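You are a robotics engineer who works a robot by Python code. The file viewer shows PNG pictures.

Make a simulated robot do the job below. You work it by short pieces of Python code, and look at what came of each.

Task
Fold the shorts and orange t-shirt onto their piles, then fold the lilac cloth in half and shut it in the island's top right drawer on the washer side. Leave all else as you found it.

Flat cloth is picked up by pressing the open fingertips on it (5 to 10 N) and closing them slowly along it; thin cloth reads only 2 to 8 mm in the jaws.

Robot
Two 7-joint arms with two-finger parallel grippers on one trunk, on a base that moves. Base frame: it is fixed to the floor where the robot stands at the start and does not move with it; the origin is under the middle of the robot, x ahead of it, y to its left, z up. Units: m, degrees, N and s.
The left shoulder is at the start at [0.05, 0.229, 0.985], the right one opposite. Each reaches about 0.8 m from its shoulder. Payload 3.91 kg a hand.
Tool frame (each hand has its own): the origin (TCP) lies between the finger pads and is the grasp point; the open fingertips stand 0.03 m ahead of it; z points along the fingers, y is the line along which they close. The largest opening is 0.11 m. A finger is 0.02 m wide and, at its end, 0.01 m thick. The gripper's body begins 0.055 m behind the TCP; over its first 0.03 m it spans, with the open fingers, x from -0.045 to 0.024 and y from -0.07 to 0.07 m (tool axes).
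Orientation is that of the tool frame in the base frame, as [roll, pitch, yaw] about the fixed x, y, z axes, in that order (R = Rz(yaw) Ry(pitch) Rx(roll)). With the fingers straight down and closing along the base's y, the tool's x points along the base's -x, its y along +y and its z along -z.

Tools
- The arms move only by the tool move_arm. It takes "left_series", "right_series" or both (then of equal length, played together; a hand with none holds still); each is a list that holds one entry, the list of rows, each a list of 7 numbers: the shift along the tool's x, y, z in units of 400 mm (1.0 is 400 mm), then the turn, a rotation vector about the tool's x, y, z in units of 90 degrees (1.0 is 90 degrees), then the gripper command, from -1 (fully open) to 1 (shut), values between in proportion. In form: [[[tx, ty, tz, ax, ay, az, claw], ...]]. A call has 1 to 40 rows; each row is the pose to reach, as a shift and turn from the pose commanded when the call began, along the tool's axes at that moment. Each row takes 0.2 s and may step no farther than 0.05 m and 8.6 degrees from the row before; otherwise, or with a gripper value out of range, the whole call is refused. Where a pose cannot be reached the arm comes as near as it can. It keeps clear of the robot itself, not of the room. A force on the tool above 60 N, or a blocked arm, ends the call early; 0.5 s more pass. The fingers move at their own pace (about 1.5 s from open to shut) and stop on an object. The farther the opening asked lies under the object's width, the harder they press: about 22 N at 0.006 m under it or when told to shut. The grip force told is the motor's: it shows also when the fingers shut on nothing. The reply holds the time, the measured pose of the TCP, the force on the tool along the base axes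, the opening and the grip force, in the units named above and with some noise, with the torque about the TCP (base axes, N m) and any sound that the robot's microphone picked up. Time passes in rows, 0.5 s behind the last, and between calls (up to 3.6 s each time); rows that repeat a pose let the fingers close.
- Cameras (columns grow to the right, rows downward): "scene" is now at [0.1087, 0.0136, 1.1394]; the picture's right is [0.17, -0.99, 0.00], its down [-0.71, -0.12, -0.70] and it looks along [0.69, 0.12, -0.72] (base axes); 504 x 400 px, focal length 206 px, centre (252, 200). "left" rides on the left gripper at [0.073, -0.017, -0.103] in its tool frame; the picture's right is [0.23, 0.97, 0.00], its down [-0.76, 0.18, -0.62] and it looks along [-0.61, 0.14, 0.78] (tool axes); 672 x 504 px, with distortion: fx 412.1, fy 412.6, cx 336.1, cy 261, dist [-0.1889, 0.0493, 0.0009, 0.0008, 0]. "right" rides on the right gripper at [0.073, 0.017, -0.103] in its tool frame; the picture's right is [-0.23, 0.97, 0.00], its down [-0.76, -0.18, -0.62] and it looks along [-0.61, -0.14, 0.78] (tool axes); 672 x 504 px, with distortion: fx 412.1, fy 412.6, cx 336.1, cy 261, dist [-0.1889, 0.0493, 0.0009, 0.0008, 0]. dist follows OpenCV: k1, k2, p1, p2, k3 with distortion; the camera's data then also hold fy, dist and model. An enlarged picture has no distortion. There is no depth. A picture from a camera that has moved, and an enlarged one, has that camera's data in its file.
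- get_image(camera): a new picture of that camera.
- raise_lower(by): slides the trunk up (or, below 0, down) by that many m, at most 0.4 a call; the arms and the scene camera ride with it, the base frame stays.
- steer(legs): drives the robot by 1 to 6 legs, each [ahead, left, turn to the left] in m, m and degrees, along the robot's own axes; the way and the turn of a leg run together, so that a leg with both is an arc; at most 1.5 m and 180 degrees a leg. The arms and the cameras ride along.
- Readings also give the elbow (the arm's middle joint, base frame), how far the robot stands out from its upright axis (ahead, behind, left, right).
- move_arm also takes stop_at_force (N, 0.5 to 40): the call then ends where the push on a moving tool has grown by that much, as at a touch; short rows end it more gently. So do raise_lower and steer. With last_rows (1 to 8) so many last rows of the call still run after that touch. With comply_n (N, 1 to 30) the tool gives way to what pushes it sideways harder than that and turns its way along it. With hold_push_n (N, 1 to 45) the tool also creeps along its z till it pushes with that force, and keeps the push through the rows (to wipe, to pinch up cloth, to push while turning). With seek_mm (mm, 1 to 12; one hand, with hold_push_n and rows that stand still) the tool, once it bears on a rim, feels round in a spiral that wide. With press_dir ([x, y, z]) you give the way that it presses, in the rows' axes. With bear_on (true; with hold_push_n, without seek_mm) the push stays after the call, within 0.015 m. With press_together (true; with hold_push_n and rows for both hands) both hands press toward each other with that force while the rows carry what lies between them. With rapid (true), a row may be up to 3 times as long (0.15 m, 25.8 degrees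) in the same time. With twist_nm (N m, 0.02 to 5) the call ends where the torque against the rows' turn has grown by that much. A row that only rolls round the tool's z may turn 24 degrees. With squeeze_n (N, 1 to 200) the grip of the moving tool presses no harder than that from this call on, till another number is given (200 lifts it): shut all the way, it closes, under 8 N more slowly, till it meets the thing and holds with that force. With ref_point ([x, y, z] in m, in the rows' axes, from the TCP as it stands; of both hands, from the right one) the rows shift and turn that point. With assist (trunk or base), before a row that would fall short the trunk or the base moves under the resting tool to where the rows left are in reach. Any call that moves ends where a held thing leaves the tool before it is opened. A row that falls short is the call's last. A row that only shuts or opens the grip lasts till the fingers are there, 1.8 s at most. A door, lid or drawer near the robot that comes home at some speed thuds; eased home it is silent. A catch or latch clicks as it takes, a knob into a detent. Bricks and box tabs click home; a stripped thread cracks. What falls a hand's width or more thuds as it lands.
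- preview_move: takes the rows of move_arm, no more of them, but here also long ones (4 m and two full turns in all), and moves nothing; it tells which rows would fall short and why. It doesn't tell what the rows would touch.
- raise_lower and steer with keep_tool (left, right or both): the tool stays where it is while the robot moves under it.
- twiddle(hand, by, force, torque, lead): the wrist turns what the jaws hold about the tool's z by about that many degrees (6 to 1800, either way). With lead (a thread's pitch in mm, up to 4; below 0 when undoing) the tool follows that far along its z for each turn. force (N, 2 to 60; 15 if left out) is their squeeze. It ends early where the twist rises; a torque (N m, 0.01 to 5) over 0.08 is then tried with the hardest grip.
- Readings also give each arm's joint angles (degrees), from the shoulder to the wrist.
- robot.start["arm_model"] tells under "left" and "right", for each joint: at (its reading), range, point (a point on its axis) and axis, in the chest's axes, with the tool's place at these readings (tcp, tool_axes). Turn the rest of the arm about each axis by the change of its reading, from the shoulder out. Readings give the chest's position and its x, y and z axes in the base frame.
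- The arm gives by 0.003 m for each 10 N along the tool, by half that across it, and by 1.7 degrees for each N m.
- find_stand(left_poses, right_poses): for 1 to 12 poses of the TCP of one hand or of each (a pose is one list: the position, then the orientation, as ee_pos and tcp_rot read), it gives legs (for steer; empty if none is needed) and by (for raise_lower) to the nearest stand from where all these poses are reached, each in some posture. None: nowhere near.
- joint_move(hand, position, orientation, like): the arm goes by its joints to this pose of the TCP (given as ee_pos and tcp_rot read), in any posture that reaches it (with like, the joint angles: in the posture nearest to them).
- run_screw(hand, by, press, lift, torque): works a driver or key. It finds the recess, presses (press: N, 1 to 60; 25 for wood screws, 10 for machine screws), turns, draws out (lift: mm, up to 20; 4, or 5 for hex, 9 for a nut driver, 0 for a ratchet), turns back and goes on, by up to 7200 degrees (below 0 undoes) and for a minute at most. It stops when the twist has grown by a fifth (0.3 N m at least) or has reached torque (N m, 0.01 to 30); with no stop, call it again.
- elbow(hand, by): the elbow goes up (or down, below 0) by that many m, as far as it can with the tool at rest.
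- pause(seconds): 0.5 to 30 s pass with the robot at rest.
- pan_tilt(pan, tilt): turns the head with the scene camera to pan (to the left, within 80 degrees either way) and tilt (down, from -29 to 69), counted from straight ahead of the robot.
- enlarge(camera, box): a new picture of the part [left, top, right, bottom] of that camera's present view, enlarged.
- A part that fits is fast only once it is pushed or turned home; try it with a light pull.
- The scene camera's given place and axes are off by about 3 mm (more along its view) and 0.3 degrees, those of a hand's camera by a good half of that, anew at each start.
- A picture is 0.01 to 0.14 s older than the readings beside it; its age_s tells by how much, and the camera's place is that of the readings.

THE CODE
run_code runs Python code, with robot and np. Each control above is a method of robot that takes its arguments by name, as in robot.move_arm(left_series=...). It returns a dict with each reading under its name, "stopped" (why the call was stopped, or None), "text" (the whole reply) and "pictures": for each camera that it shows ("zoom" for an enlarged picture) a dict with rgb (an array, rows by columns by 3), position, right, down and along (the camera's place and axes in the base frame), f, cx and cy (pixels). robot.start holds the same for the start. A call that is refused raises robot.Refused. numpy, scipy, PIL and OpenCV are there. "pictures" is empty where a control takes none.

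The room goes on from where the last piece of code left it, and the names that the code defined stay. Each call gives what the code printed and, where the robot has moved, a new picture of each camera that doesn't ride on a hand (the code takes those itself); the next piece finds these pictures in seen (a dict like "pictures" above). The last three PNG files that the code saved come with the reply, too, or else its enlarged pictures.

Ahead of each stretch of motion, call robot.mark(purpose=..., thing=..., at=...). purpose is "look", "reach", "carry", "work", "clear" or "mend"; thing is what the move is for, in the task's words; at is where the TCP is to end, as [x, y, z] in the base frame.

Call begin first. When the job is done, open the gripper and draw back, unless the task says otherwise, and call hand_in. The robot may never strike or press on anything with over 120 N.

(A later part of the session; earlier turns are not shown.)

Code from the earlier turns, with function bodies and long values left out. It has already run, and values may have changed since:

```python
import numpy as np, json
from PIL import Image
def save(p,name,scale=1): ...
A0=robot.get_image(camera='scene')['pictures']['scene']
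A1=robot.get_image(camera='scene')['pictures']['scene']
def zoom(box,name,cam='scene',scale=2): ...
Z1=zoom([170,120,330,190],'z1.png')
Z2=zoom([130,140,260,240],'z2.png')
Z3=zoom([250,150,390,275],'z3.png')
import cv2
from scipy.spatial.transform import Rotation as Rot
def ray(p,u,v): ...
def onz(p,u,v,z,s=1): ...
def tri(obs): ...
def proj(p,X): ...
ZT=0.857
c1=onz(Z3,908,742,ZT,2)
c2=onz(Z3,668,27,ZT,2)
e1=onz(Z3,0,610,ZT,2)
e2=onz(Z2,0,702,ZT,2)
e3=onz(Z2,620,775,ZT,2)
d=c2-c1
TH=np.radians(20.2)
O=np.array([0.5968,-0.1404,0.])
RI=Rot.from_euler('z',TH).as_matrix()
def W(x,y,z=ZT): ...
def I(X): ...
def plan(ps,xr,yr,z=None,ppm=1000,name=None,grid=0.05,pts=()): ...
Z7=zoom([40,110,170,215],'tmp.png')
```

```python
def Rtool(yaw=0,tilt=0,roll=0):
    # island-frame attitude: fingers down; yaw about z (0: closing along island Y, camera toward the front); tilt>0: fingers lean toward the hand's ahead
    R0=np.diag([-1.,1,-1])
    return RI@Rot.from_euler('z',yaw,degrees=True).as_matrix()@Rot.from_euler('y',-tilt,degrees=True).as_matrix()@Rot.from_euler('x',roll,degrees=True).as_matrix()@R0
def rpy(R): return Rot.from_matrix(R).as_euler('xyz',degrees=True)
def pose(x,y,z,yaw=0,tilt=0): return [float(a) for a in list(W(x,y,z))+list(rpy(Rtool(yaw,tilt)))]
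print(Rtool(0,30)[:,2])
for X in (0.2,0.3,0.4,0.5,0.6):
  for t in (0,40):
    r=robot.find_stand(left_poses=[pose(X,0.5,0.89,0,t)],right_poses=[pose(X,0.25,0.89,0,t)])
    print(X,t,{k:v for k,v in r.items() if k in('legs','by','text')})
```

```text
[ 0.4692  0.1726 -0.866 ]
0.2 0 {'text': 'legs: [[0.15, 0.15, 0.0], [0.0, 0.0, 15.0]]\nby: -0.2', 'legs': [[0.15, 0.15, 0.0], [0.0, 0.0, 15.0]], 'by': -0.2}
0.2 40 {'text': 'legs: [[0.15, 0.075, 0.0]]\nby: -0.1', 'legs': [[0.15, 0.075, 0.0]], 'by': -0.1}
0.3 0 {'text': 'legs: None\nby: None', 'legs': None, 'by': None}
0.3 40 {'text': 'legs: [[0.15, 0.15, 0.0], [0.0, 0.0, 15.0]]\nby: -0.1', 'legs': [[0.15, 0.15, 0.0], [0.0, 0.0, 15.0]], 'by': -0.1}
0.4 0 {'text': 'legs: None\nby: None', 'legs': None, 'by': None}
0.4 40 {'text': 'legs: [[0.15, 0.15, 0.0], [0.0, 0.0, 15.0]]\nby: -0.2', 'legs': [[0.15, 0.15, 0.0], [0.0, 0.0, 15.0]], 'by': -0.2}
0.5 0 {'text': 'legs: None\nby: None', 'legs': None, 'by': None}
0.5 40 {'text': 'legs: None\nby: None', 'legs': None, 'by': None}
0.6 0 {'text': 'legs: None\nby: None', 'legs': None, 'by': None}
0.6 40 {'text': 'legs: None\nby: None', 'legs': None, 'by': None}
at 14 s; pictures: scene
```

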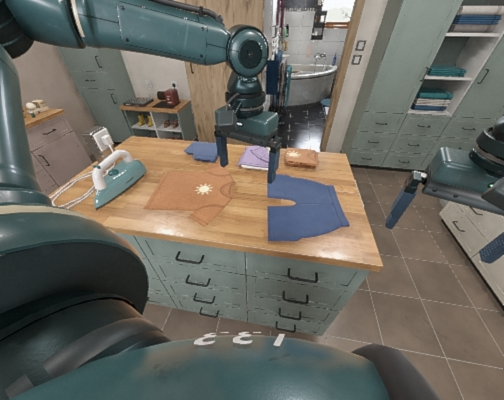

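```python
def legs_to_island(legs,start=None):
    x,y,h=start if start is not None else (0.0019,-0.0003,0.1)
    for a,l,t in legs:
        c,s=np.cos(np.radians(h)),np.sin(np.radians(h))
        x+=c*a-s*l;y+=s*a+c*l;h+=t
    q=I([x,y,0]); return np.round([q[0],q[1],h-20.2],3)
for hand in('left','right'):
 for (X,Y) in ((0.25,0.3),(0.35,0.3),(0.45,0.3),(0.5,0.78),(0.58,0.78),(0.58,0.25),(0.5,0.47)):
  for t in (0,40,70):
    r=robot.find_stand(**{hand+'_poses':[pose(X,Y,0.90,0,t)]})
    print(hand,X,Y,t,None if r['legs'] is None else (legs_to_island(r['legs']),r['by']))
```

```text
left 0.25 0.3 0 (array([ -0.369,   0.285, -35.1  ]), -0.1)
left 0.25 0.3 40 (array([ -0.369,   0.285, -20.1  ]), 0.0)
left 0.25 0.3 70 (array([ -0.44 ,   0.311, -20.1  ]), -0.1)
left 0.35 0.3 0 (array([ -0.318,   0.426, -80.1  ]), 0.0)
left 0.35 0.3 40 (array([ -0.369,   0.285, -35.1  ]), -0.1)
left 0.35 0.3 70 (array([ -0.369,   0.285, -20.1  ]), -0.2)
left 0.45 0.3 0 (array([  0.206,  -0.325, -20.1  ]), 0.0)
left 0.45 0.3 40 (array([ -0.343,   0.356, -50.1  ]), -0.2)
left 0.45 0.3 70 (array([ -0.369,   0.285, -35.1  ]), -0.3)
left 0.5 0.78 0 None
left 0.5 0.78 40 (array([ -0.336,   0.593, -50.1  ]), -0.2)
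left 0.5 0.78 70 (array([ -0.336,   0.593, -35.1  ]), -0.3)
left 0.58 0.78 0 None
left 0.58 0.78 40 (array([ -0.304,   0.9  , -80.1  ]), -0.2)
left 0.58 0.78 70 (array([ -0.336,   0.593, -50.1  ]), -0.3)
left 0.58 0.25 0 (array([  0.206,  -0.325, -20.1  ]), 0.0)
left 0.58 0.25 40 (array([  0.206,  -0.325, -20.1  ]), 0.0)
left 0.58 0.25 70 (array([ -0.031,  -0.318, -20.1  ]), -0.3)
left 0.5 0.47 0 (array([ 0.373, -0.306, -5.1  ]), -0.2)
left 0.5 0.47 40 (array([ -0.318,   0.426, -50.1  ]), -0.2)
left 0.5 0.47 70 (array([ -0.318,   0.426, -35.1  ]), -0.2)
right 0.25 0.3 0 (array([-0.318,  0.426,  9.9  ]), -0.2)
right 0.25 0.3 40 (array([-0.318,  0.426, -5.1  ]), 0.0)
right 0.25 0.3 70 (array([ -0.318,   0.426, -20.1  ]), -0.1)
right 0.35 0.3 0 (array([-0.318,  0.426, 39.9  ]), -0.1)
right 0.35 0.3 40 (array([-0.318,  0.426,  9.9  ]), -0.1)
right 0.35 0.3 70 (array([-0.318,  0.426, -5.1  ]), -0.2)
right 0.45 0.3 0 (array([-0.318,  0.426, 69.9  ]), -0.2)
right 0.45 0.3 40 (array([-0.318,  0.426, 39.9  ]), -0.1)
right 0.45 0.3 70 (array([-0.343,  0.356, 39.9  ]), -0.1)
right 0.5 0.78 0 (array([-0.304,  0.9  , 69.9  ]), -0.2)
right 0.5 0.78 40 (array([-0.304,  0.9  , 39.9  ]), -0.2)
right 0.5 0.78 70 (array([-0.33,  0.83, 39.9 ]), -0.2)
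right 0.58 0.78 0 None
right 0.58 0.78 40 (array([-0.304,  0.9  , 69.9  ]), -0.2)
right 0.58 0.78 70 (array([-0.304,  0.9  , 69.9  ]), -0.3)
right 0.58 0.25 0 None
right 0.58 0.25 40 (array([-0.318,  0.426, 69.9  ]), -0.2)
right 0.58 0.25 70 (array([-0.318,  0.426, 69.9  ]), -0.3)
right 0.5 0.47 0 None
right 0.5 0.47 40 (array([-0.318,  0.426, 69.9  ]), -0.1)
right 0.5 0.47 70 (array([-0.318,  0.426, 39.9  ]), -0.3)
at 14 s; pictures: scene
```

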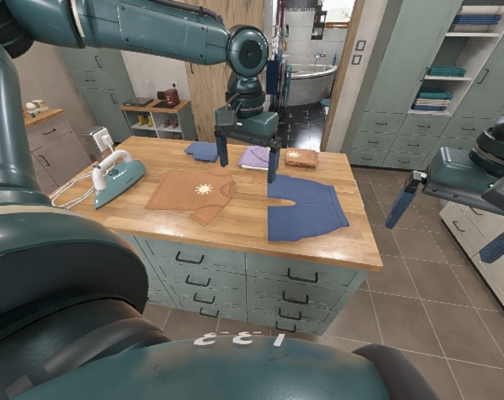

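```python
S={}
def upd(r):
    S.update({k:v for k,v in r.items() if k not in('pictures',)}); return r
def base_I():
    x,y,h=S['robot x, y, heading']; q=I([x,y,0]); return np.array([q[0],q[1],h-20.2])
def arc_leg(frm,to):
    th=np.radians(to[2]-frm[2]); h=np.radians(frm[2])
    d=np.array([[np.cos(h),np.sin(h)],[-np.sin(h),np.cos(h)]])@(np.array(to[:2])-np.array(frm[:2]))
    V=np.eye(2) if abs(th)<1e-6 else np.array([[np.sin(th),-(1-np.cos(th))],[1-np.cos(th),np.sin(th)]])/th
    a=np.linalg.solve(V,d); return [float(a[0]),float(a[1]),float(np.degrees(th))]
def cur(h):
    return np.array(S[h+'_ee_pos']),Rot.from_euler('xyz',S[h+'_tcp_rot'],degrees=True).as_matrix()
def status(r=None):
    if r is not None and r.get('stopped'): print('STOPPED:',r['stopped'])
    if r is not None:
        extra=[l for l in r['text'].split('\n') if l.split(':')[0] not in r]
        if extra: print('\n'.join(extra))
        for k in r:
            if 'sound' in k or 'heard' in k: print(k,r[k])
    print('t',S['clock'],'base',base_I().round(3),'chest z',S['chest position'][2],'stands',S['stands out'])
    for h in('left','right'):
        p,R=cur(h); Ri=RI.T@R
        print(h,I(p).round(4),'z',Ri[:,2].round(2),'x',Ri[:,0].round(2),'F',(RI.T@np.array(S[h+'_contact_force'])).round(1),'w',S[h+'_gripper_width'],'gf',S[h+'_gripper_force'],'q',S[h+'_joint angles'],'elb',I(S[h+'_elbow']).round(2))
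upd(robot.start)
robot.mark(purpose='reach',thing='shorts',at=[float(a) for a in W(0.09,0.49,1.2)])
leg=arc_leg(base_I(),(-0.325,0.24,0)); print(leg)
r=upd(robot.steer(legs=[leg])); status(r)
r=upd(robot.pan_tilt(pan=0,tilt=50))
B1=robot.get_image(camera='scene')['pictures']['scene']; save(B1,'b1.png',2)
```

```text
[0.20002963586115716, -0.06346661996570316, 20.1]
t 15.5 base [-0.321  0.238  0.   ] chest z 1.2749 stands [0.47, 0.3, 0.51, 0.44]
left [0.1017 0.4879 1.2038] z [-0.  0. -1.] x [-1.  0.  0.] F [0.2 0.2 0.1] w 0.11 gf 0.0 q [-37.3, 135.0, 43.8, 107.5, 122.3, -77.8, 43.8] elb [-0.12  0.68  1.45]
right [0.0846 0.1445 1.2163] z [ 0.01  0.   -1.  ] x [-1.   -0.   -0.01] F [ 0.4 -0.4  0.1] w 0.11 gf 0.1 q [109.2, 32.6, -88.5, 105.9, -71.6, 96.7, -105.2] elb [-0.01 -0.14  1.36]
at 17 s; pictures: scene, b1.png
```

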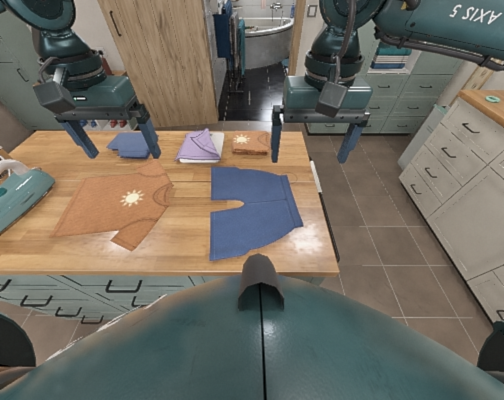

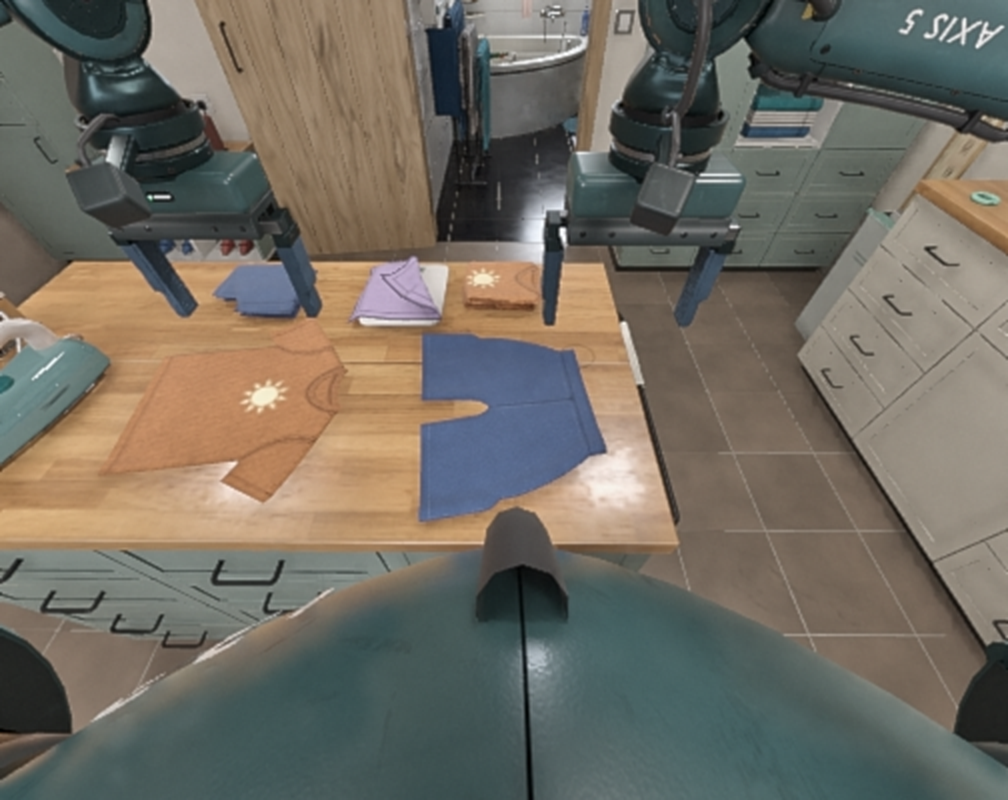

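```python
def zbox(p,xr,yr,z=None):
    z=ZT if z is None else z
    uv=proj(p,np.array([W(x,y,z) for x in xr for y in yr]))
    h,w=p['rgb'].shape[:2]
    return [int(max(0,uv[:,0].min())),int(max(0,uv[:,1].min())),int(min(w,uv[:,0].max()+1)),int(min(h,uv[:,1].max()+1))]
def survey(xr,yr,name='plan.png',z=None,ppm=1800,n=2,pts=(),raw=None,grid=0.05):
    p=robot.get_image(camera='scene')['pictures']['scene']; ps=[p]
    xs=np.linspace(*xr,n+1); ys=np.linspace(*yr,n+1)
    for i in range(n):
        for j in range(n):
            b=zbox(p,xs[i:i+2],ys[j:j+2],z)
            if b[2]-b[0]>8 and b[3]-b[1]>8: ps.append(robot.enlarge(camera='scene',box=b)['pictures']['zoom'])
    plan(ps,xr,yr,z,ppm,name,pts=pts,grid=grid)
    if raw:
        q=zoom(zbox(p,xr,yr,z),raw); ps.insert(1,q)
    return ps
PB=survey((-0.02,0.48),(-0.02,0.48),z=0.86,ppm=2000)
Z8=zoom([170,120,232,170],'z2.png')
```

```text
at 17 s; pictures: plan.png, z2.png
```

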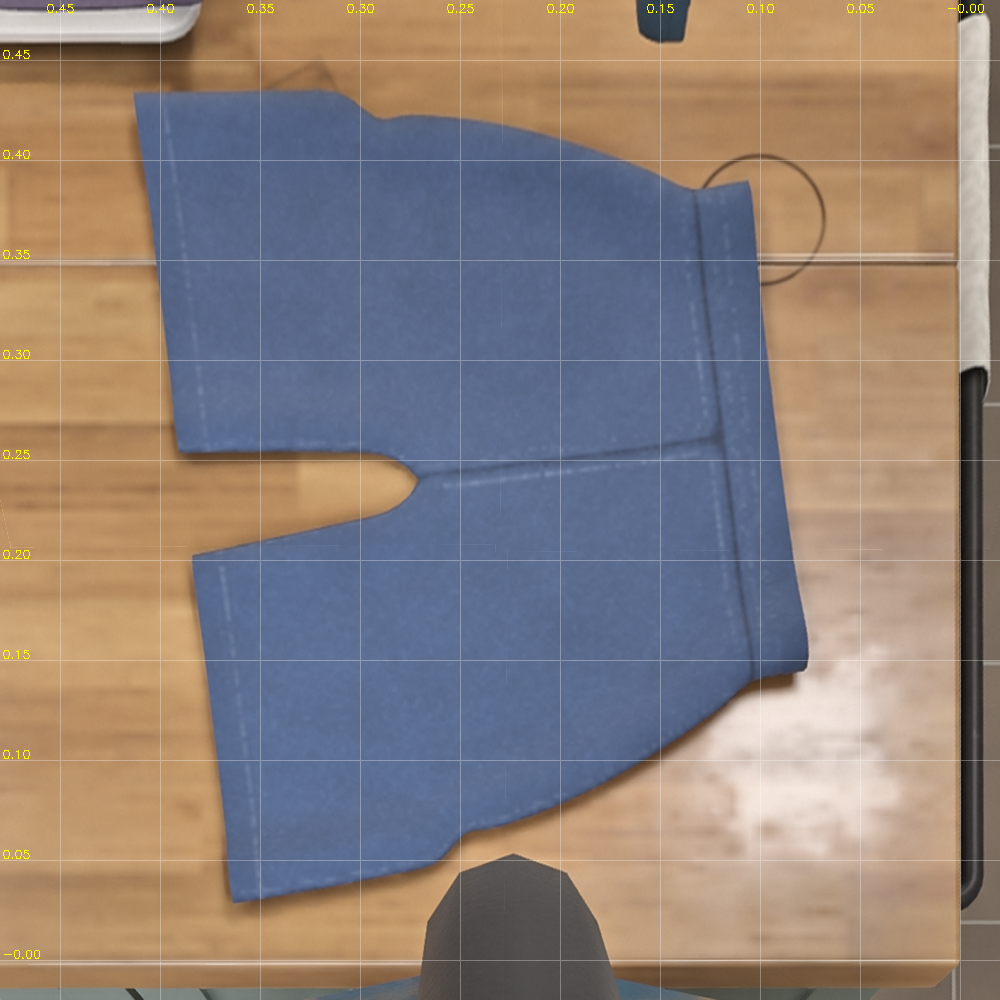

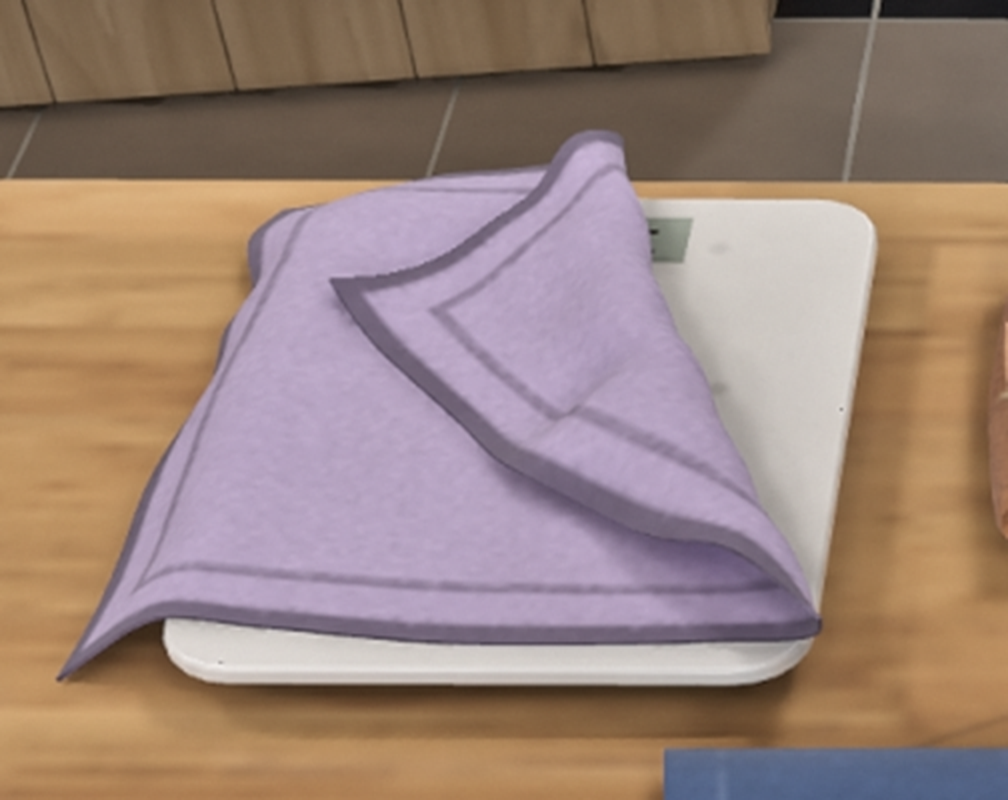

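```python
from scipy.interpolate import PchipInterpolator, CubicSpline
from scipy.spatial.transform import Slerp
R0=np.diag([-1.,1,-1])
def rz(a): return Rot.from_euler('z',a,degrees=True).as_matrix()
def ry(a): return Rot.from_euler('y',a,degrees=True).as_matrix()
def OR(yaw=0,tilt=0,az=None):
    az=yaw if az is None else az
    return RI@rz(az)@ry(-tilt)@rz(yaw-az)@R0
GW={'left':0.11,'right':0.11}
def claw(w): return float(np.clip(1-2*w/0.11,-1,1))
def tipP(x,y,z,R): return W(x,y,z)-0.03*R[:,2]   # TCP for a fingertip-centre place
def K(x,y,z,R,w=None): return (tipP(x,y,z,R),R,w)
def tip(h):
    p,R=cur(h); return I(p+0.03*R[:,2])
def build(paths,v=0.035,w=6.5,nmin=2,n=None,ease=True,hold=0,start=None):
    # paths: hand -> list of (tcp, R, width or None); same count for both hands
    H=list(paths); m=len(paths[H[0]]); D={}
    for h in H:
        p0,Rr=cur(h) if not(start and h in start) else start[h]
        P=[p0]+[k[0] for k in paths[h]]; Rs=[Rr]+[k[1] for k in paths[h]]; G=[GW[h]]
        for k in paths[h]: G.append(G[-1] if k[2] is None else k[2])
        D[h]=(np.array(P),Rot.from_matrix(np.array(Rs)),np.array(G))
    seg=np.zeros(m)
    for h in H:
        P,Rs,G=D[h]
        seg=np.maximum(seg,np.maximum(np.linalg.norm(np.diff(P,axis=0),axis=1)/v,np.degrees((Rs[:-1].inv()*Rs[1:]).magnitude())/w))
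        seg=np.maximum(seg,np.abs(np.diff(G))/0.014)
    seg=np.maximum(seg,0.3); T=np.r_[0,np.cumsum(seg)]
    N=n or max(nmin,int(np.ceil(T[-1]*(1.15 if ease else 1))))
    while True:
        s=np.arange(1,N+1)/N
        if ease: s=s-0.14*np.sin(2*np.pi*s)/(2*np.pi)*2
        t=np.clip(s*T[-1],0,T[-1]); out={}; ok=True
        for h in H:
            P,Rs,G=D[h]; Pp=PchipInterpolator(T,P@RI)(t)@RI.T; Rr=Slerp(T,Rs)(t); g=np.interp(t,T,G)
            r0=Rs[0]; sh=r0.inv().apply(Pp-P[0]); rv=(r0.inv()*Rr).as_rotvec(degrees=True)
            if np.linalg.norm(np.diff(np.vstack([[0,0,0],sh]),axis=0),axis=1).max()>0.049: ok=False
            al=Rot.concatenate([r0,Rr])
            if np.degrees((al[:-1].inv()*al[1:]).magnitude()).max()>8.4: ok=False
            rows=[[*map(float,sh[i]/0.4),*map(float,rv[i]/90),claw(g[i])] for i in range(N)]
            out[h+'_series']=[rows+[rows[-1]]*hold]
        if ok: break
        N+=1
    return out,{h:D[h][2][-1] for h in H}
def preview(paths,**kw):
    ser,_=build(paths,**kw); r=robot.preview_move(**ser); print(len(list(ser.values())[0][0]),'rows;',r['text']); return r
def go(paths,opts={},quiet=False,**kw):
    ser,g=build(paths,**kw)
    r=upd(robot.move_arm(**ser,**opts)); GW.update(g)
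    if not quiet or r.get('stopped'): status(r)
    return r
def mark(purpose,thing,k): robot.mark(purpose=purpose,thing=thing,at=[float(a) for a in (k[0] if isinstance(k,tuple) else k)])
RL=OR(-83); RR=OR(97)
pth={'left':[K(0.065,0.343,0.95,RL,0.05),K(0.065,0.343,0.875,RL)],'right':[K(0.162,0.115,0.95,RR,0.05),K(0.162,0.115,0.875,RR)]}
preview(pth)
for t in (0,15,30):
  p2={'left':pth['left']+[K(0.21,0.36,0.95,OR(-83,t/2,7)),K(0.36,0.378,0.875,OR(-83,t,7))],'right':pth['right']+[K(0.24,0.125,0.91,OR(97,t/2,7)),K(0.32,0.135,0.875,OR(97,t,7))]}
  preview(p2,v=0.045,w=8)
```

```text
20 rows; left hand would fall short: row 12, 13, 14, 15, 16, 17, 18, 19, 20 (row 12: joint 1, 2 at its end (1 is at the shoulder); short by 0.006 m and 1.0 degrees; another posture of the arm reaches the last pose; with assist the robot looks for a place from which the rows are in reach)
right hand would fall short: row 11, 12, 13, 14, 15, 16, 17, 18, 19, 20 (row 11: joint 7 at its end (1 is at the shoulder); short by 0.017 m and 6.0 degrees; another posture of the arm reaches the last pose; with assist the robot looks for a place from which the rows are in reach)
29 rows; left hand would fall short: row 13, 14, 15, 16, 17, 18, 19, 20, 21, 22, 23, 24, 25, 26, 27, 28, 29 (row 13: joint 1, 2 at its end (1 is at the shoulder); short by 0.019 m and 5.0 degrees; no clear posture reaches the last pose from here; it does with the base 0.1 m ahead and 0.0 to the left and the trunk moved by -0.15; with assist the robot looks for a place from which the rows are in reach)
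right hand would fall short: row 11, 12, 13, 14, 15, 16, 17, 18, 19, 20, 21, 22, 23, 24, 25, 26, 27, 28, 29 (row 11: joint 7 at its end (1 is at the shoulder); short by 0.007 m and 2.0 degrees; the last pose is in reach with the trunk moved by -0.1 m; with assist the robot looks for a place from which the rows are in reach)
29 rows; left hand would fall short: row 13, 14, 15, 16, 17, 18, 19, 20, 21, 22, 23, 24, 25, 26, 27, 28, 29 (row 13: joint 1, 2 at its end (1 is at the shoulder); short by 0.018 m and 4.0 degrees; the last pose is in reach with the trunk moved by -0.05 m; with assist the robot looks for a place from which the rows are in reach)
right hand would fall short: row 11, 12, 13, 14, 15, 16, 17, 18, 19, 20, 21, 22, 23, 24, 25, 26, 27, 28, 29 (row 11: joint 7 at its end (1 is at the shoulder); short by 0.005 m and 2.0 degrees; another posture of the arm reaches the last pose; with assist the robot looks for a place from which the rows are in reach)
27 rows; left hand would fall short: row 12, 13, 14, 15, 16, 17, 18, 19, 20, 21, 22, 23, 24, 25, 26, 27 (row 12: joint 1, 2 at its end (1 is at the shoulder); short by 0.014 m and 3.0 degrees; another posture of the arm reaches the last pose; with assist the robot looks for a place from which the rows are in reach)
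right hand would fall short: row 11, 12, 13, 14, 15, 16, 17, 18, 19, 20, 21, 22, 23, 24, 25, 26, 27 (row 11: joint 7 at its end (1 is at the shoulder); short by 0.022 m and 7.0 degrees; another posture of the arm reaches the last pose; with assist the robot looks for a place from which the rows are in reach)
at 17 s; pictures: scene
```

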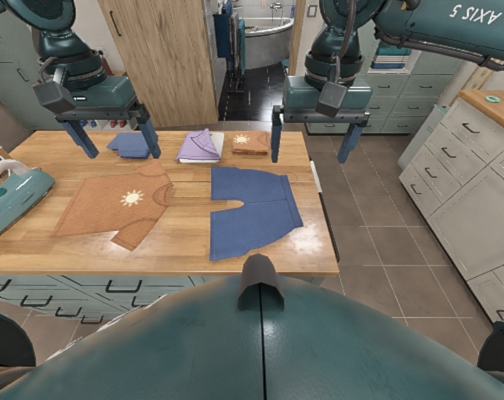

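```python
from scipy.optimize import least_squares
AM=robot.start['arm_model']
def rod(a,t):
    Kx=np.array([[0,-a[2],a[1]],[a[2],0,-a[0]],[-a[1],a[0],0]]); return np.eye(3)+np.sin(t)*Kx+(1-np.cos(t))*Kx@Kx
MD={}
for h in AM:
    m=AM[h]; ax=np.array(m['axis']); ax/=np.linalg.norm(ax,axis=1)[:,None]
    MD[h]=(np.array(m['at']),np.array(m['point']),ax,np.array(m['tcp']),Rot.from_matrix(np.array(m['tool_axes']).T).as_matrix(),np.array(m['range']))
def fk(h,q,full=False):
    at,pt,ax,tcp,Ra,rg=MD[h]; R=np.eye(3); t=np.zeros(3); P=[];A=[]
    for i in range(7):
        P.append(R@pt[i]+t); A.append(R@ax[i])
        Ri=rod(ax[i],np.radians(q[i]-at[i])); t=t+R@(pt[i]-Ri@pt[i]); R=R@Ri
    if full: return R@tcp+t,R@Ra,np.array(P),np.array(A)
    return R@tcp+t,R@Ra
def chest(base=None,z=None):
    b=base_I() if base is None else base; z=S['chest position'][2] if z is None else z
    return W(b[0],b[1],z),RI@rz(b[2])
def ik(h,p,R,q0,ch=None,it=60,center=0.05):
    c,Rc=ch or chest(); p=Rc.T@(p-c); R=Rc.T@R; rg=MD[h][5]; q=np.array(q0,float)
    mid=rg.mean(1); half=(rg[:,1]-rg[:,0])/2
    for k in range(it):
        x,Rx,P,A=fk(h,q,True); e=np.r_[p-x,0.25*Rot.from_matrix(R@Rx.T).as_rotvec()]
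        J=np.vstack([np.cross(A,x-P).T,0.25*A.T])
        Jp=J.T@np.linalg.inv(J@J.T+1e-4*np.eye(6)); dq=Jp@e
        if k<it-8:
            u=(q-mid)/half; dq+=(np.eye(7)-Jp@J)@(-center*u**3*3)
        dq*=min(1,0.3/max(np.abs(dq).max(),1e-9))
        q=np.clip(q+np.degrees(dq),rg[:,0]+1,rg[:,1]-1)
    x,Rx,P,A=fk(h,q,True)
    err=np.linalg.norm(p-x)+0.25*Rot.from_matrix(R@Rx.T).magnitude()
    return q,err,I(c+Rc@P[3]),np.min(np.minimum(q-rg[:,0],rg[:,1]-q))
def branches(h,k,ch=None,n=30):
    rg=MD[h][5]; rng=np.random.default_rng(0); out=[]
    for i in range(n):
        q,e,el,mg=ik(h,k[0],k[1],rng.uniform(rg[:,0],rg[:,1]),ch,it=120)
        if e<0.003 and not any(np.abs(q-o[0]).max()<20 for o in out): out.append((q,el,mg))
    for o in sorted(out,key=lambda o:-o[2]): print(h,o[0].round(),'elb',o[1].round(2),'margin',round(o[2]))
    return out
ch=chest(z=1.175)
for h,xy in(('left',(0.065,0.343)),('right',(0.162,0.115))):
    for yaw in (-83,7,97):
        print(yaw); branches(h,K(*xy,0.875,OR(yaw)),ch,n=20)
```

```text
-83
left [ 78.  36. -91. 114.  78. -86.  -5.] elb [-0.01  0.63  1.12] margin 29
7
left [  86.   35. -101.  114.  -98.   79.  -93.] elb [-0.01  0.63  1.15] margin 30
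97
left [  86.   35. -100.  114.  -99.   80.   -3.] elb [-0.01  0.63  1.15] margin 30
left [ 62.  34. -74. 114.  69. -99. 171.] elb [-0.03  0.62  1.06] margin 1
-83
right [ 86.  31. -99.  92. -94.  79. -36.] elb [ 0.   -0.13  1.15] margin 36
right [ 72.  31. -80.  92.  75. -91. 143.] elb [-0.01 -0.13  1.09] margin 24
7
right [  86.   31. -100.   92.  -93.   79. -126.] elb [ 0.   -0.13  1.15] margin 36
right [ 75.  31. -84.  92.  77. -89.  53.] elb [-0.   -0.13  1.11] margin 26
97
right [ 84.  31. -96.  92. -96.  81. 144.] elb [ 0.   -0.14  1.14] margin 28
right [ 74.  31. -82.  92.  76. -90. -37.] elb [-0.01 -0.13  1.1 ] margin 25
at 17 s; pictures: none, as the robot has not moved
```

```python
def jm(h,k,like):
    r=upd(robot.joint_move(hand=h,position=[float(a) for a in k[0]],orientation=[float(a) for a in rpy(k[1])],like=[float(a) for a in like])); return r
RL=OR(-83); RR=OR(-83)
kl=K(0.065,0.343,1.06,RL); kr=K(0.162,0.115,1.06,RR,0.05)
ql,e,el,mg=ik('left',kl[0],kl[1],[78,36,-91,114,78,-86,-5]); print(ql,e,el)
mark('reach','shorts',K(0.065,0.343,0.935,RL))
r=jm('left',kl,ql); status(r)
mark('reach','shorts',K(0.162,0.115,0.935,RR))
r=go({'left':[K(0.065,0.343,1.06,RL,0.05)],'right':[kr]})
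r=upd(robot.raise_lower(by=-0.125)); status(r)
for h in('left','right'):
    save(robot.get_image(camera=h)['pictures'][h],h+'.png')
```

```text
[ 91.6012  36.2941 -90.8033 115.7842  91.2182 -89.5678  -3.5287] 4.995486327605371e-16 [-0.0094  0.6343  1.2819]
t 21.4 base [-0.321  0.238  0.   ] chest z 1.2748 stands [0.46, 0.3, 0.45, 0.44]
left [0.0653 0.3428 1.0901] z [-0. -0. -1.] x [-0.12  0.99  0.  ] F [0.3 0.4 0.5] w 0.11 gf 0.0 q [89.6, 35.5, -88.6, 115.2, 90.3, -91.2, -3.5] elb [-0.01  0.63  1.27]
right [0.0846 0.1444 1.2168] z [ 0.01  0.   -1.  ] x [-1.   -0.   -0.01] F [ 0.   0.  -0.1] w 0.11 gf 0.0 q [109.2, 32.5, -88.5, 105.9, -71.6, 96.7, -105.3] elb [-0.01 -0.14  1.36]
t 24.9 base [-0.321  0.238  0.   ] chest z 1.2747 stands [0.54, 0.3, 0.45, 0.44]
left [0.0655 0.3429 1.0903] z [-0.  0. -1.] x [-0.12  0.99  0.  ] F [0.1 0.5 0.1] w 0.0502 gf 0.1 q [89.6, 35.4, -88.6, 115.2, 90.3, -91.4, -3.5] elb [-0.01  0.63  1.27]
right [0.1628 0.1145 1.0896] z [-0.  0. -1.] x [-0.12  0.99  0.  ] F [ 0.4 -0.1  0.4] w 0.0499 gf 0.0 q [99.3, 32.3, -101.7, 94.2, -82.6, 82.7, -36.2] elb [-0.   -0.14  1.31]
t 26.9 base [-0.321  0.238  0.   ] chest z 1.1527 stands [0.54, 0.3, 0.45, 0.44]
left [0.0652 0.3431 0.9653] z [-0.  0. -1.] x [-0.12  0.99  0.  ] F [-0.2  0.6 -0.2] w 0.0502 gf 0.0 q [89.3, 35.5, -88.7, 115.3, 89.8, -91.1, -3.5] elb [-0.01  0.63  1.15]
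right [0.1619 0.1145 0.9655] z [ 0.  0. -1.] x [-0.13  0.99  0.  ] F [ 0.3 -0.2  0.2] w 0.0499 gf 0.1 q [99.4, 32.3, -102.2, 94.4, -82.6, 82.2, -36.1] elb [-0.   -0.14  1.19]
at 27 s; pictures: scene, left.png, right.png
```

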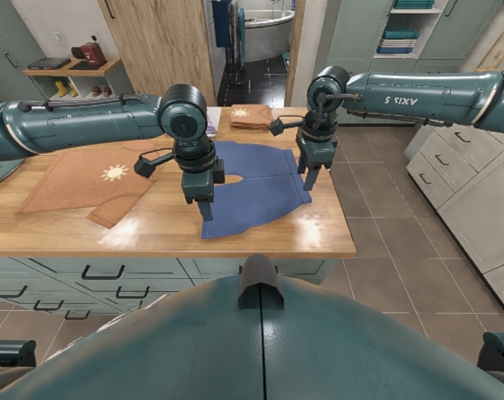

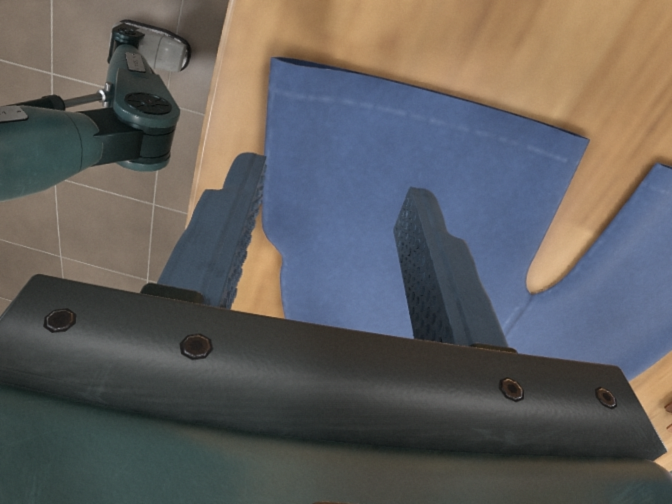

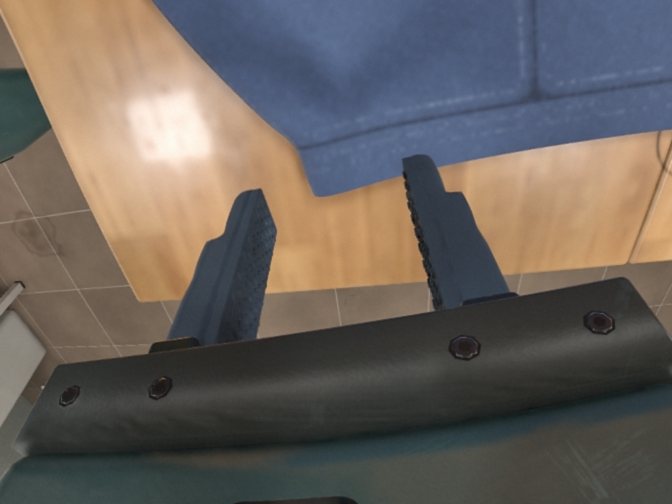

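```python
HL=robot.get_image(camera='left')['pictures']['left']; HR=robot.get_image(camera='right')['pictures']['right']
def fromplan(ps,x,y,z):
    uv=proj(ps[0],W(x,y,z))[0]; return (ps[0],uv[0],uv[1],1)
for n,H_,uv,xy in(('hem out',HL,(273,58),(0.029,0.364)),('hem in',HL,(589,139),(0.202,0.384)),('crotch',HL,(533,294),(0.241,0.271)),('waist',HR,(315,196),(0.146,0.077))):
    X,e=tri([(H_,*uv,1),fromplan(PB,*xy,0.86)]); print(n,I(X),np.round(e,4),I(onz(H_,*uv,0.86)))
z=zoom([240,20,440,170],'z1.png',cam='left')
```

```text
hem out [0.0262 0.3642 0.864 ] [0.0016 0.0016] [0.0249 0.3645 0.86  ]
hem in [0.2121 0.3876 0.8457] [0.0004 0.0004] [0.2005 0.3892 0.86  ]
crotch [0.2499 0.2717 0.8501] [0.0006 0.0006] [0.2412 0.2779 0.86  ]
waist [0.1451 0.0764 0.8627] [0.0014 0.0014] [0.1452 0.0734 0.86  ]
at 27 s; pictures: z1.png
```

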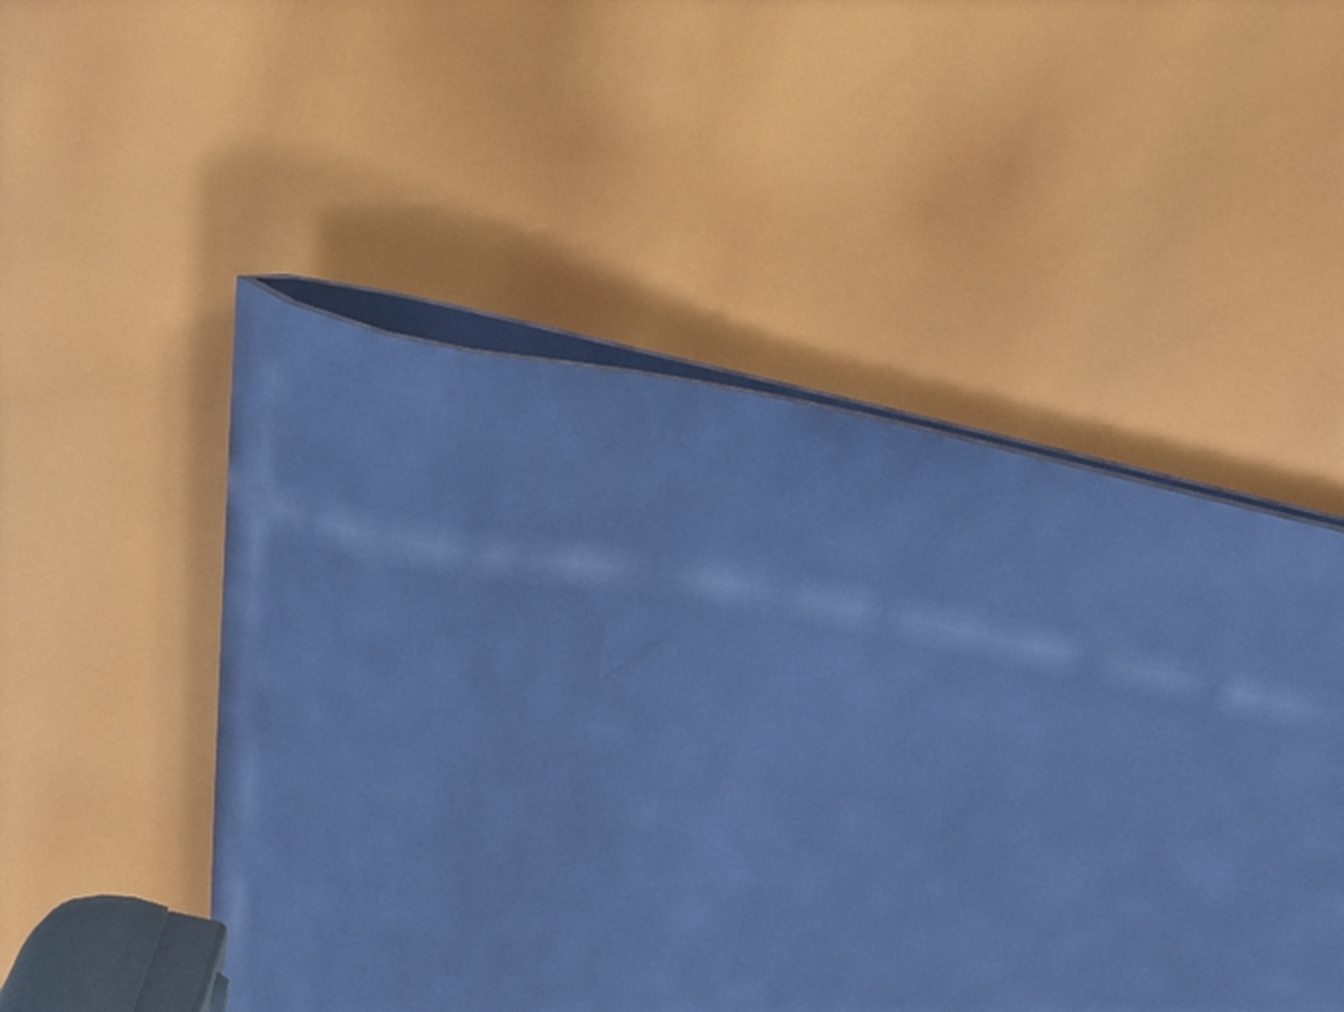

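```python
def still(hands,widths,opts={}):
    # widths: list of openings per row (same for all hands) ; pose kept
    ser={h+'_series':[[[0,0,0,0,0,0,claw(w)] for w in widths]] for h in hands}
    r=upd(robot.move_arm(**ser,**opts))
    for h in hands: GW[h]=widths[-1]
    return r
def hpics(hands=('left','right'),rot=True):
    out={}
    for h in hands:
        p=robot.get_image(camera=h)['pictures'][h]; out[h]=p; save(p,h+'.png')
    return out
kl=K(0.063,0.344,0.870,RL); kr=K(0.162,0.114,0.870,RR)
mark('reach','shorts',kl)
r=go({'left':[kl],'right':[kr]},v=0.02)
r=still(('left','right'),[0.05]*7,dict(hold_push_n=7)); status(r)
hp=hpics()
```

```text
t 28.1 base [-0.321  0.238  0.   ] chest z 1.1527 stands [0.54, 0.3, 0.45, 0.44]
left [0.0633 0.3438 0.8994] z [-0.  0. -1.] x [-0.12  0.99  0.  ] F [0.2 0.2 0. ] w 0.0502 gf 0.1 q [82.3, 35.3, -93.4, 114.5, 81.0, -85.7, -3.6] elb [-0.01  0.63  1.12]
right [0.162  0.1137 0.8997] z [-0. -0. -1.] x [-0.12  0.99  0.  ] F [-0.2 -0.2  0.5] w 0.0499 gf 0.1 q [92.7, 31.5, -105.1, 93.1, -88.3, 76.2, -35.3] elb [ 0.01 -0.13  1.16]
t 29.6 base [-0.321  0.238  0.   ] chest z 1.1529 stands [0.54, 0.3, 0.45, 0.44]
left [0.0628 0.3438 0.8888] z [ 0.  0. -1.] x [-0.12  0.99  0.  ] F [-0.4  1.6  8.9] w 0.0502 gf 0.3 q [81.1, 35.2, -94.1, 114.1, 79.3, -84.7, -3.6] elb [-0.01  0.63  1.11]
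right [0.162  0.1137 0.8962] z [ 0.01  0.   -1.  ] x [-0.11  0.99  0.  ] F [-1.  -1.6  7. ] w 0.0497 gf 0.0 q [92.3, 31.4, -105.3, 93.1, -89.0, 75.6, -35.0] elb [ 0.01 -0.13  1.16]
at 30 s; pictures: scene, left.png, right.png
```

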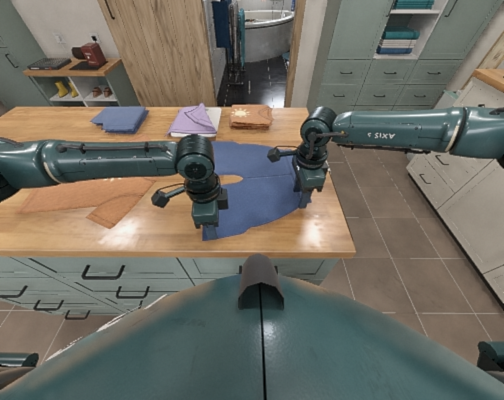

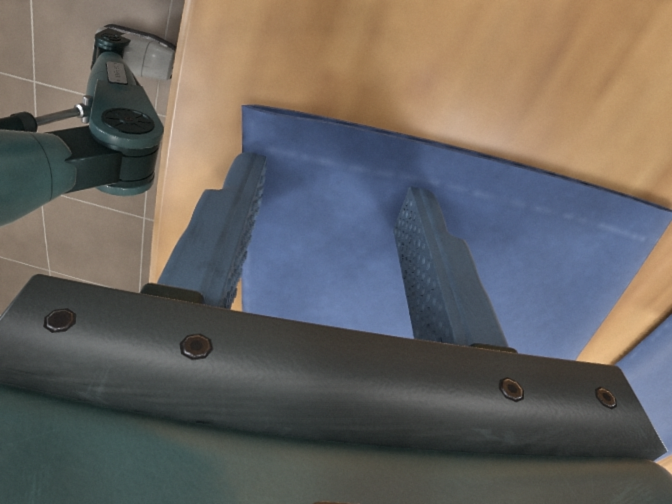

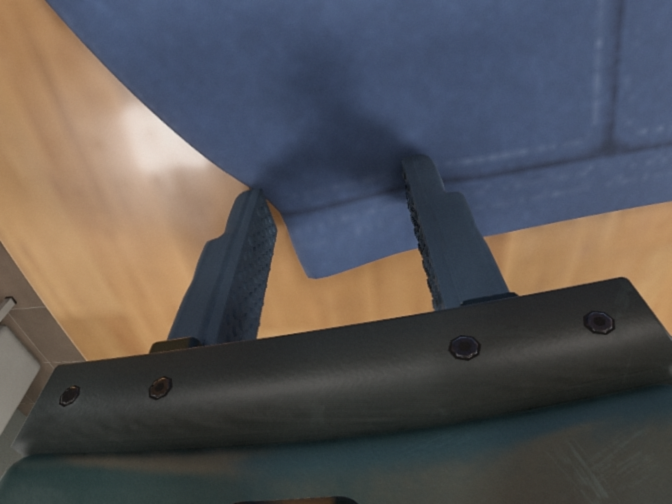

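```python
mark('work','shorts',cur('left')[0])
r=still(('left','right'),list(np.linspace(0.046,0,11))+[0,0],dict(hold_push_n=7)); status(r)
hp=hpics()
```

```text
t 39.2 base [-0.321  0.238  0.   ] chest z 1.1527 stands [0.54, 0.3, 0.45, 0.44]
left [0.0633 0.3432 0.8893] z [ 0.01 -0.01 -1.  ] x [-0.11  0.99 -0.01] F [ 2.1 -1.3  5.4] w 0.0099 gf 17.3 q [80.8, 35.4, -93.7, 114.3, 79.1, -84.5, -4.0] elb [-0.01  0.63  1.11]
right [0.1626 0.1152 0.8965] z [ 0. -0. -1.] x [-0.12  0.99 -0.  ] F [1.1 1.2 7.2] w 0.0086 gf 15.9 q [92.3, 31.1, -105.2, 92.8, -88.9, 75.9, -35.2] elb [ 0.01 -0.13  1.16]
at 39 s; pictures: scene, left.png, right.png
```

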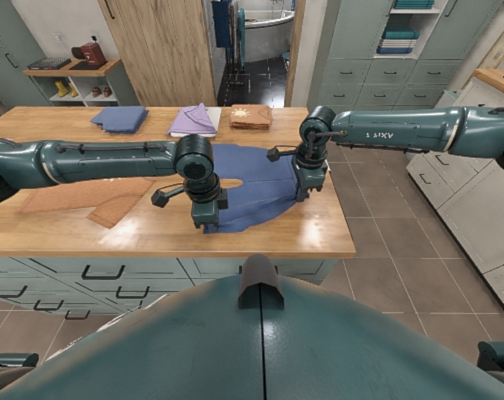

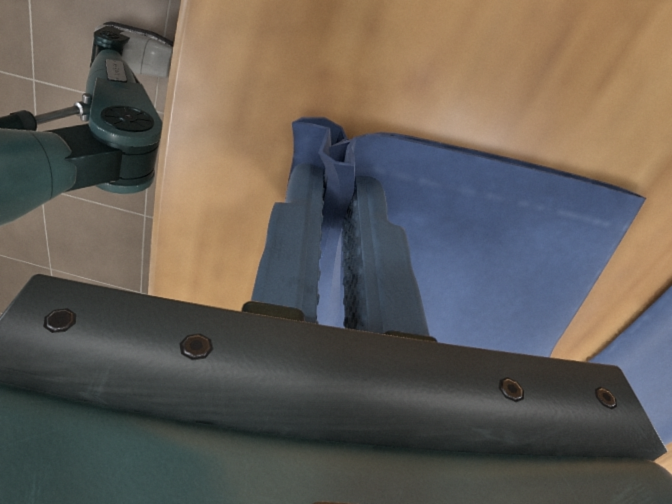

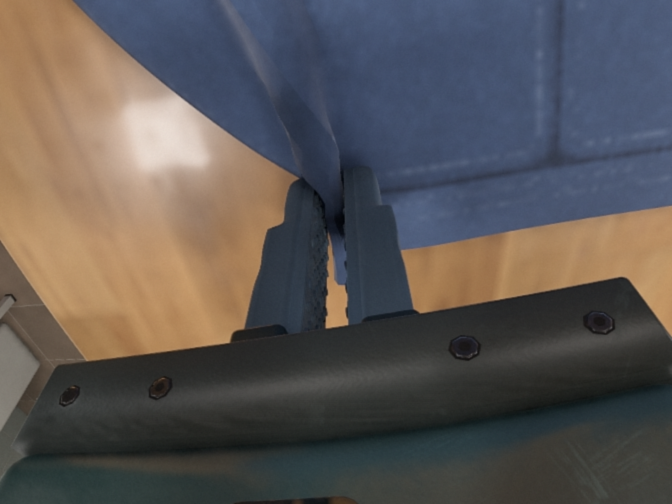

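```python
PB2=survey((-0.02,0.48),(-0.02,0.48),z=0.86,ppm=2000)
for t in (0,15,25):
  p2={'left':[K(0.10,0.348,0.93,RL),K(0.21,0.36,0.975,OR(-83,t/2,7)),K(0.32,0.374,0.93,OR(-83,t,7)),K(0.355,0.378,0.885,OR(-83,t,7))],'right':[K(0.18,0.117,0.905,RR),K(0.245,0.125,0.93,OR(-83,t/2,7)),K(0.30,0.132,0.905,OR(-83,t,7)),K(0.32,0.135,0.885,OR(-83,t,7))]}
  preview(p2,v=0.03)
```

```text
15 rows; left hand would fall short: row 13, 14, 15 (row 13: the arm is stretched; short by 0.003 m and 0.0 degrees; no clear posture reaches the last pose from here; it does with the base 0.1 m ahead and 0.0 to the left; it does with the tool turned by [14.0, -27.0, 0.0] degrees about the base axes; with assist the robot looks for a place from which the rows are in reach)
15 rows; every row is in reach
14 rows; every row is in reach
at 39 s; pictures: scene, plan.png
```

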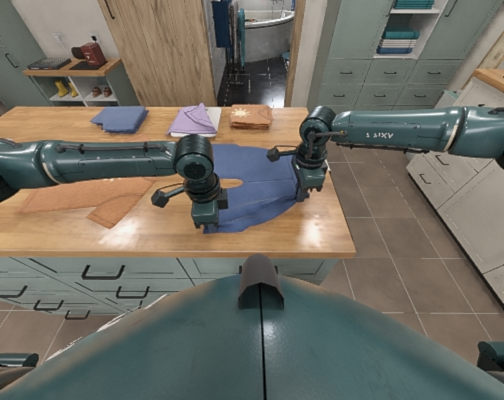

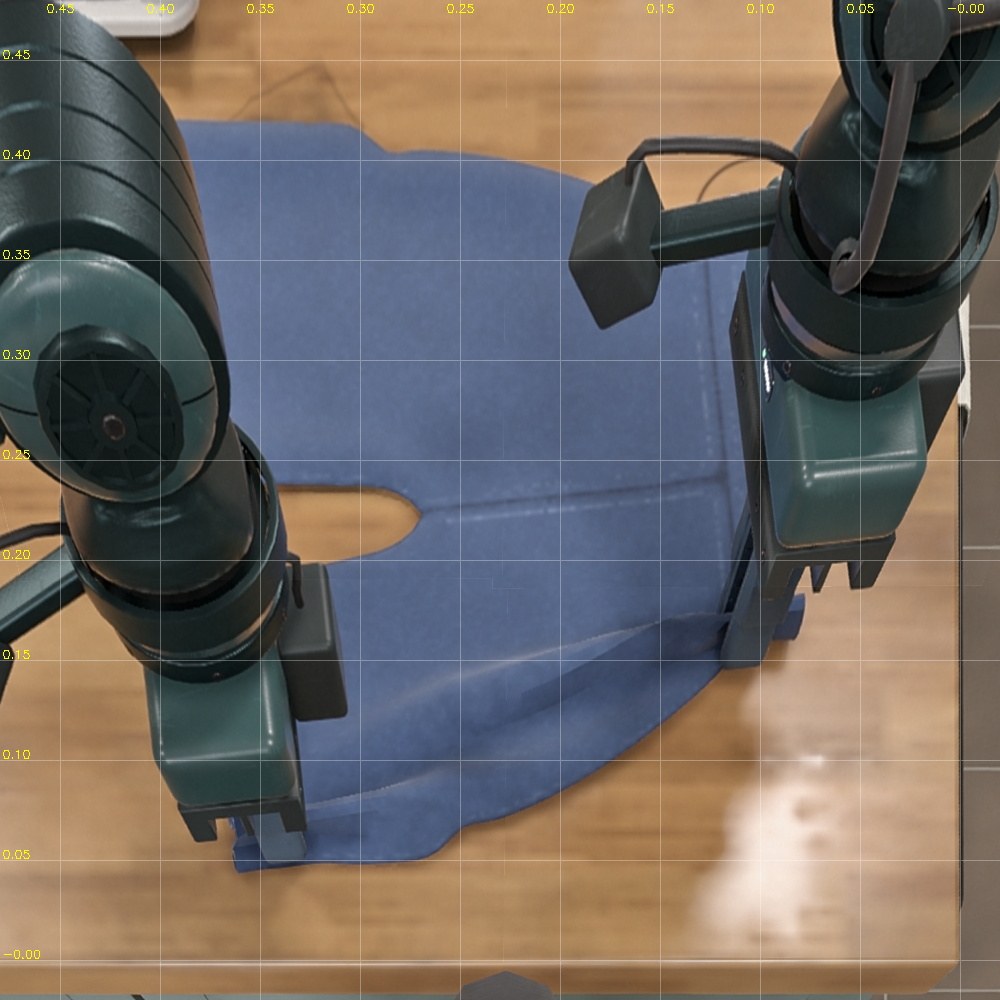

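```python
t=18
p2={'left':[K(0.10,0.348,0.925,RL),K(0.21,0.36,0.972,OR(-83,t/2,7)),K(0.31,0.373,0.94,OR(-83,t,7)),K(0.35,0.378,0.892,OR(-83,t,7))],
    'right':[K(0.18,0.117,0.905,RR),K(0.243,0.125,0.93,OR(-83,t/2,7)),K(0.295,0.131,0.912,OR(-83,t,7)),K(0.316,0.134,0.893,OR(-83,t,7))]}
mark('work','shorts',p2['left'][-1])
r=go(p2,v=0.022)
hp=hpics()
z=zoom([170,110,340,245],'z1.png')
```

```text
t 43.5 base [-0.321  0.238  0.   ] chest z 1.1496 stands [0.7, 0.3, 0.35, 0.38]
left [0.3399 0.3791 0.9147] z [ 0.3   0.05 -0.95] x [-0.13  0.99  0.01] F [-0.1 -0.9 -0.2] w 0.009 gf 15.3 q [84.2, 15.1, -89.4, 51.7, 73.1, -73.6, -44.1] elb [0.03 0.53 1.12]
right [0.3062 0.1328 0.9171] z [ 0.3   0.03 -0.95] x [-0.12  0.99 -0.  ] F [0.2 0.9 0.3] w 0.0081 gf 14.8 q [90.8, 19.6, -101.9, 65.8, -96.6, 66.3, -47.4] elb [ 0.03 -0.07  1.15]
at 44 s; pictures: scene, left.png, right.png, z1.png
```

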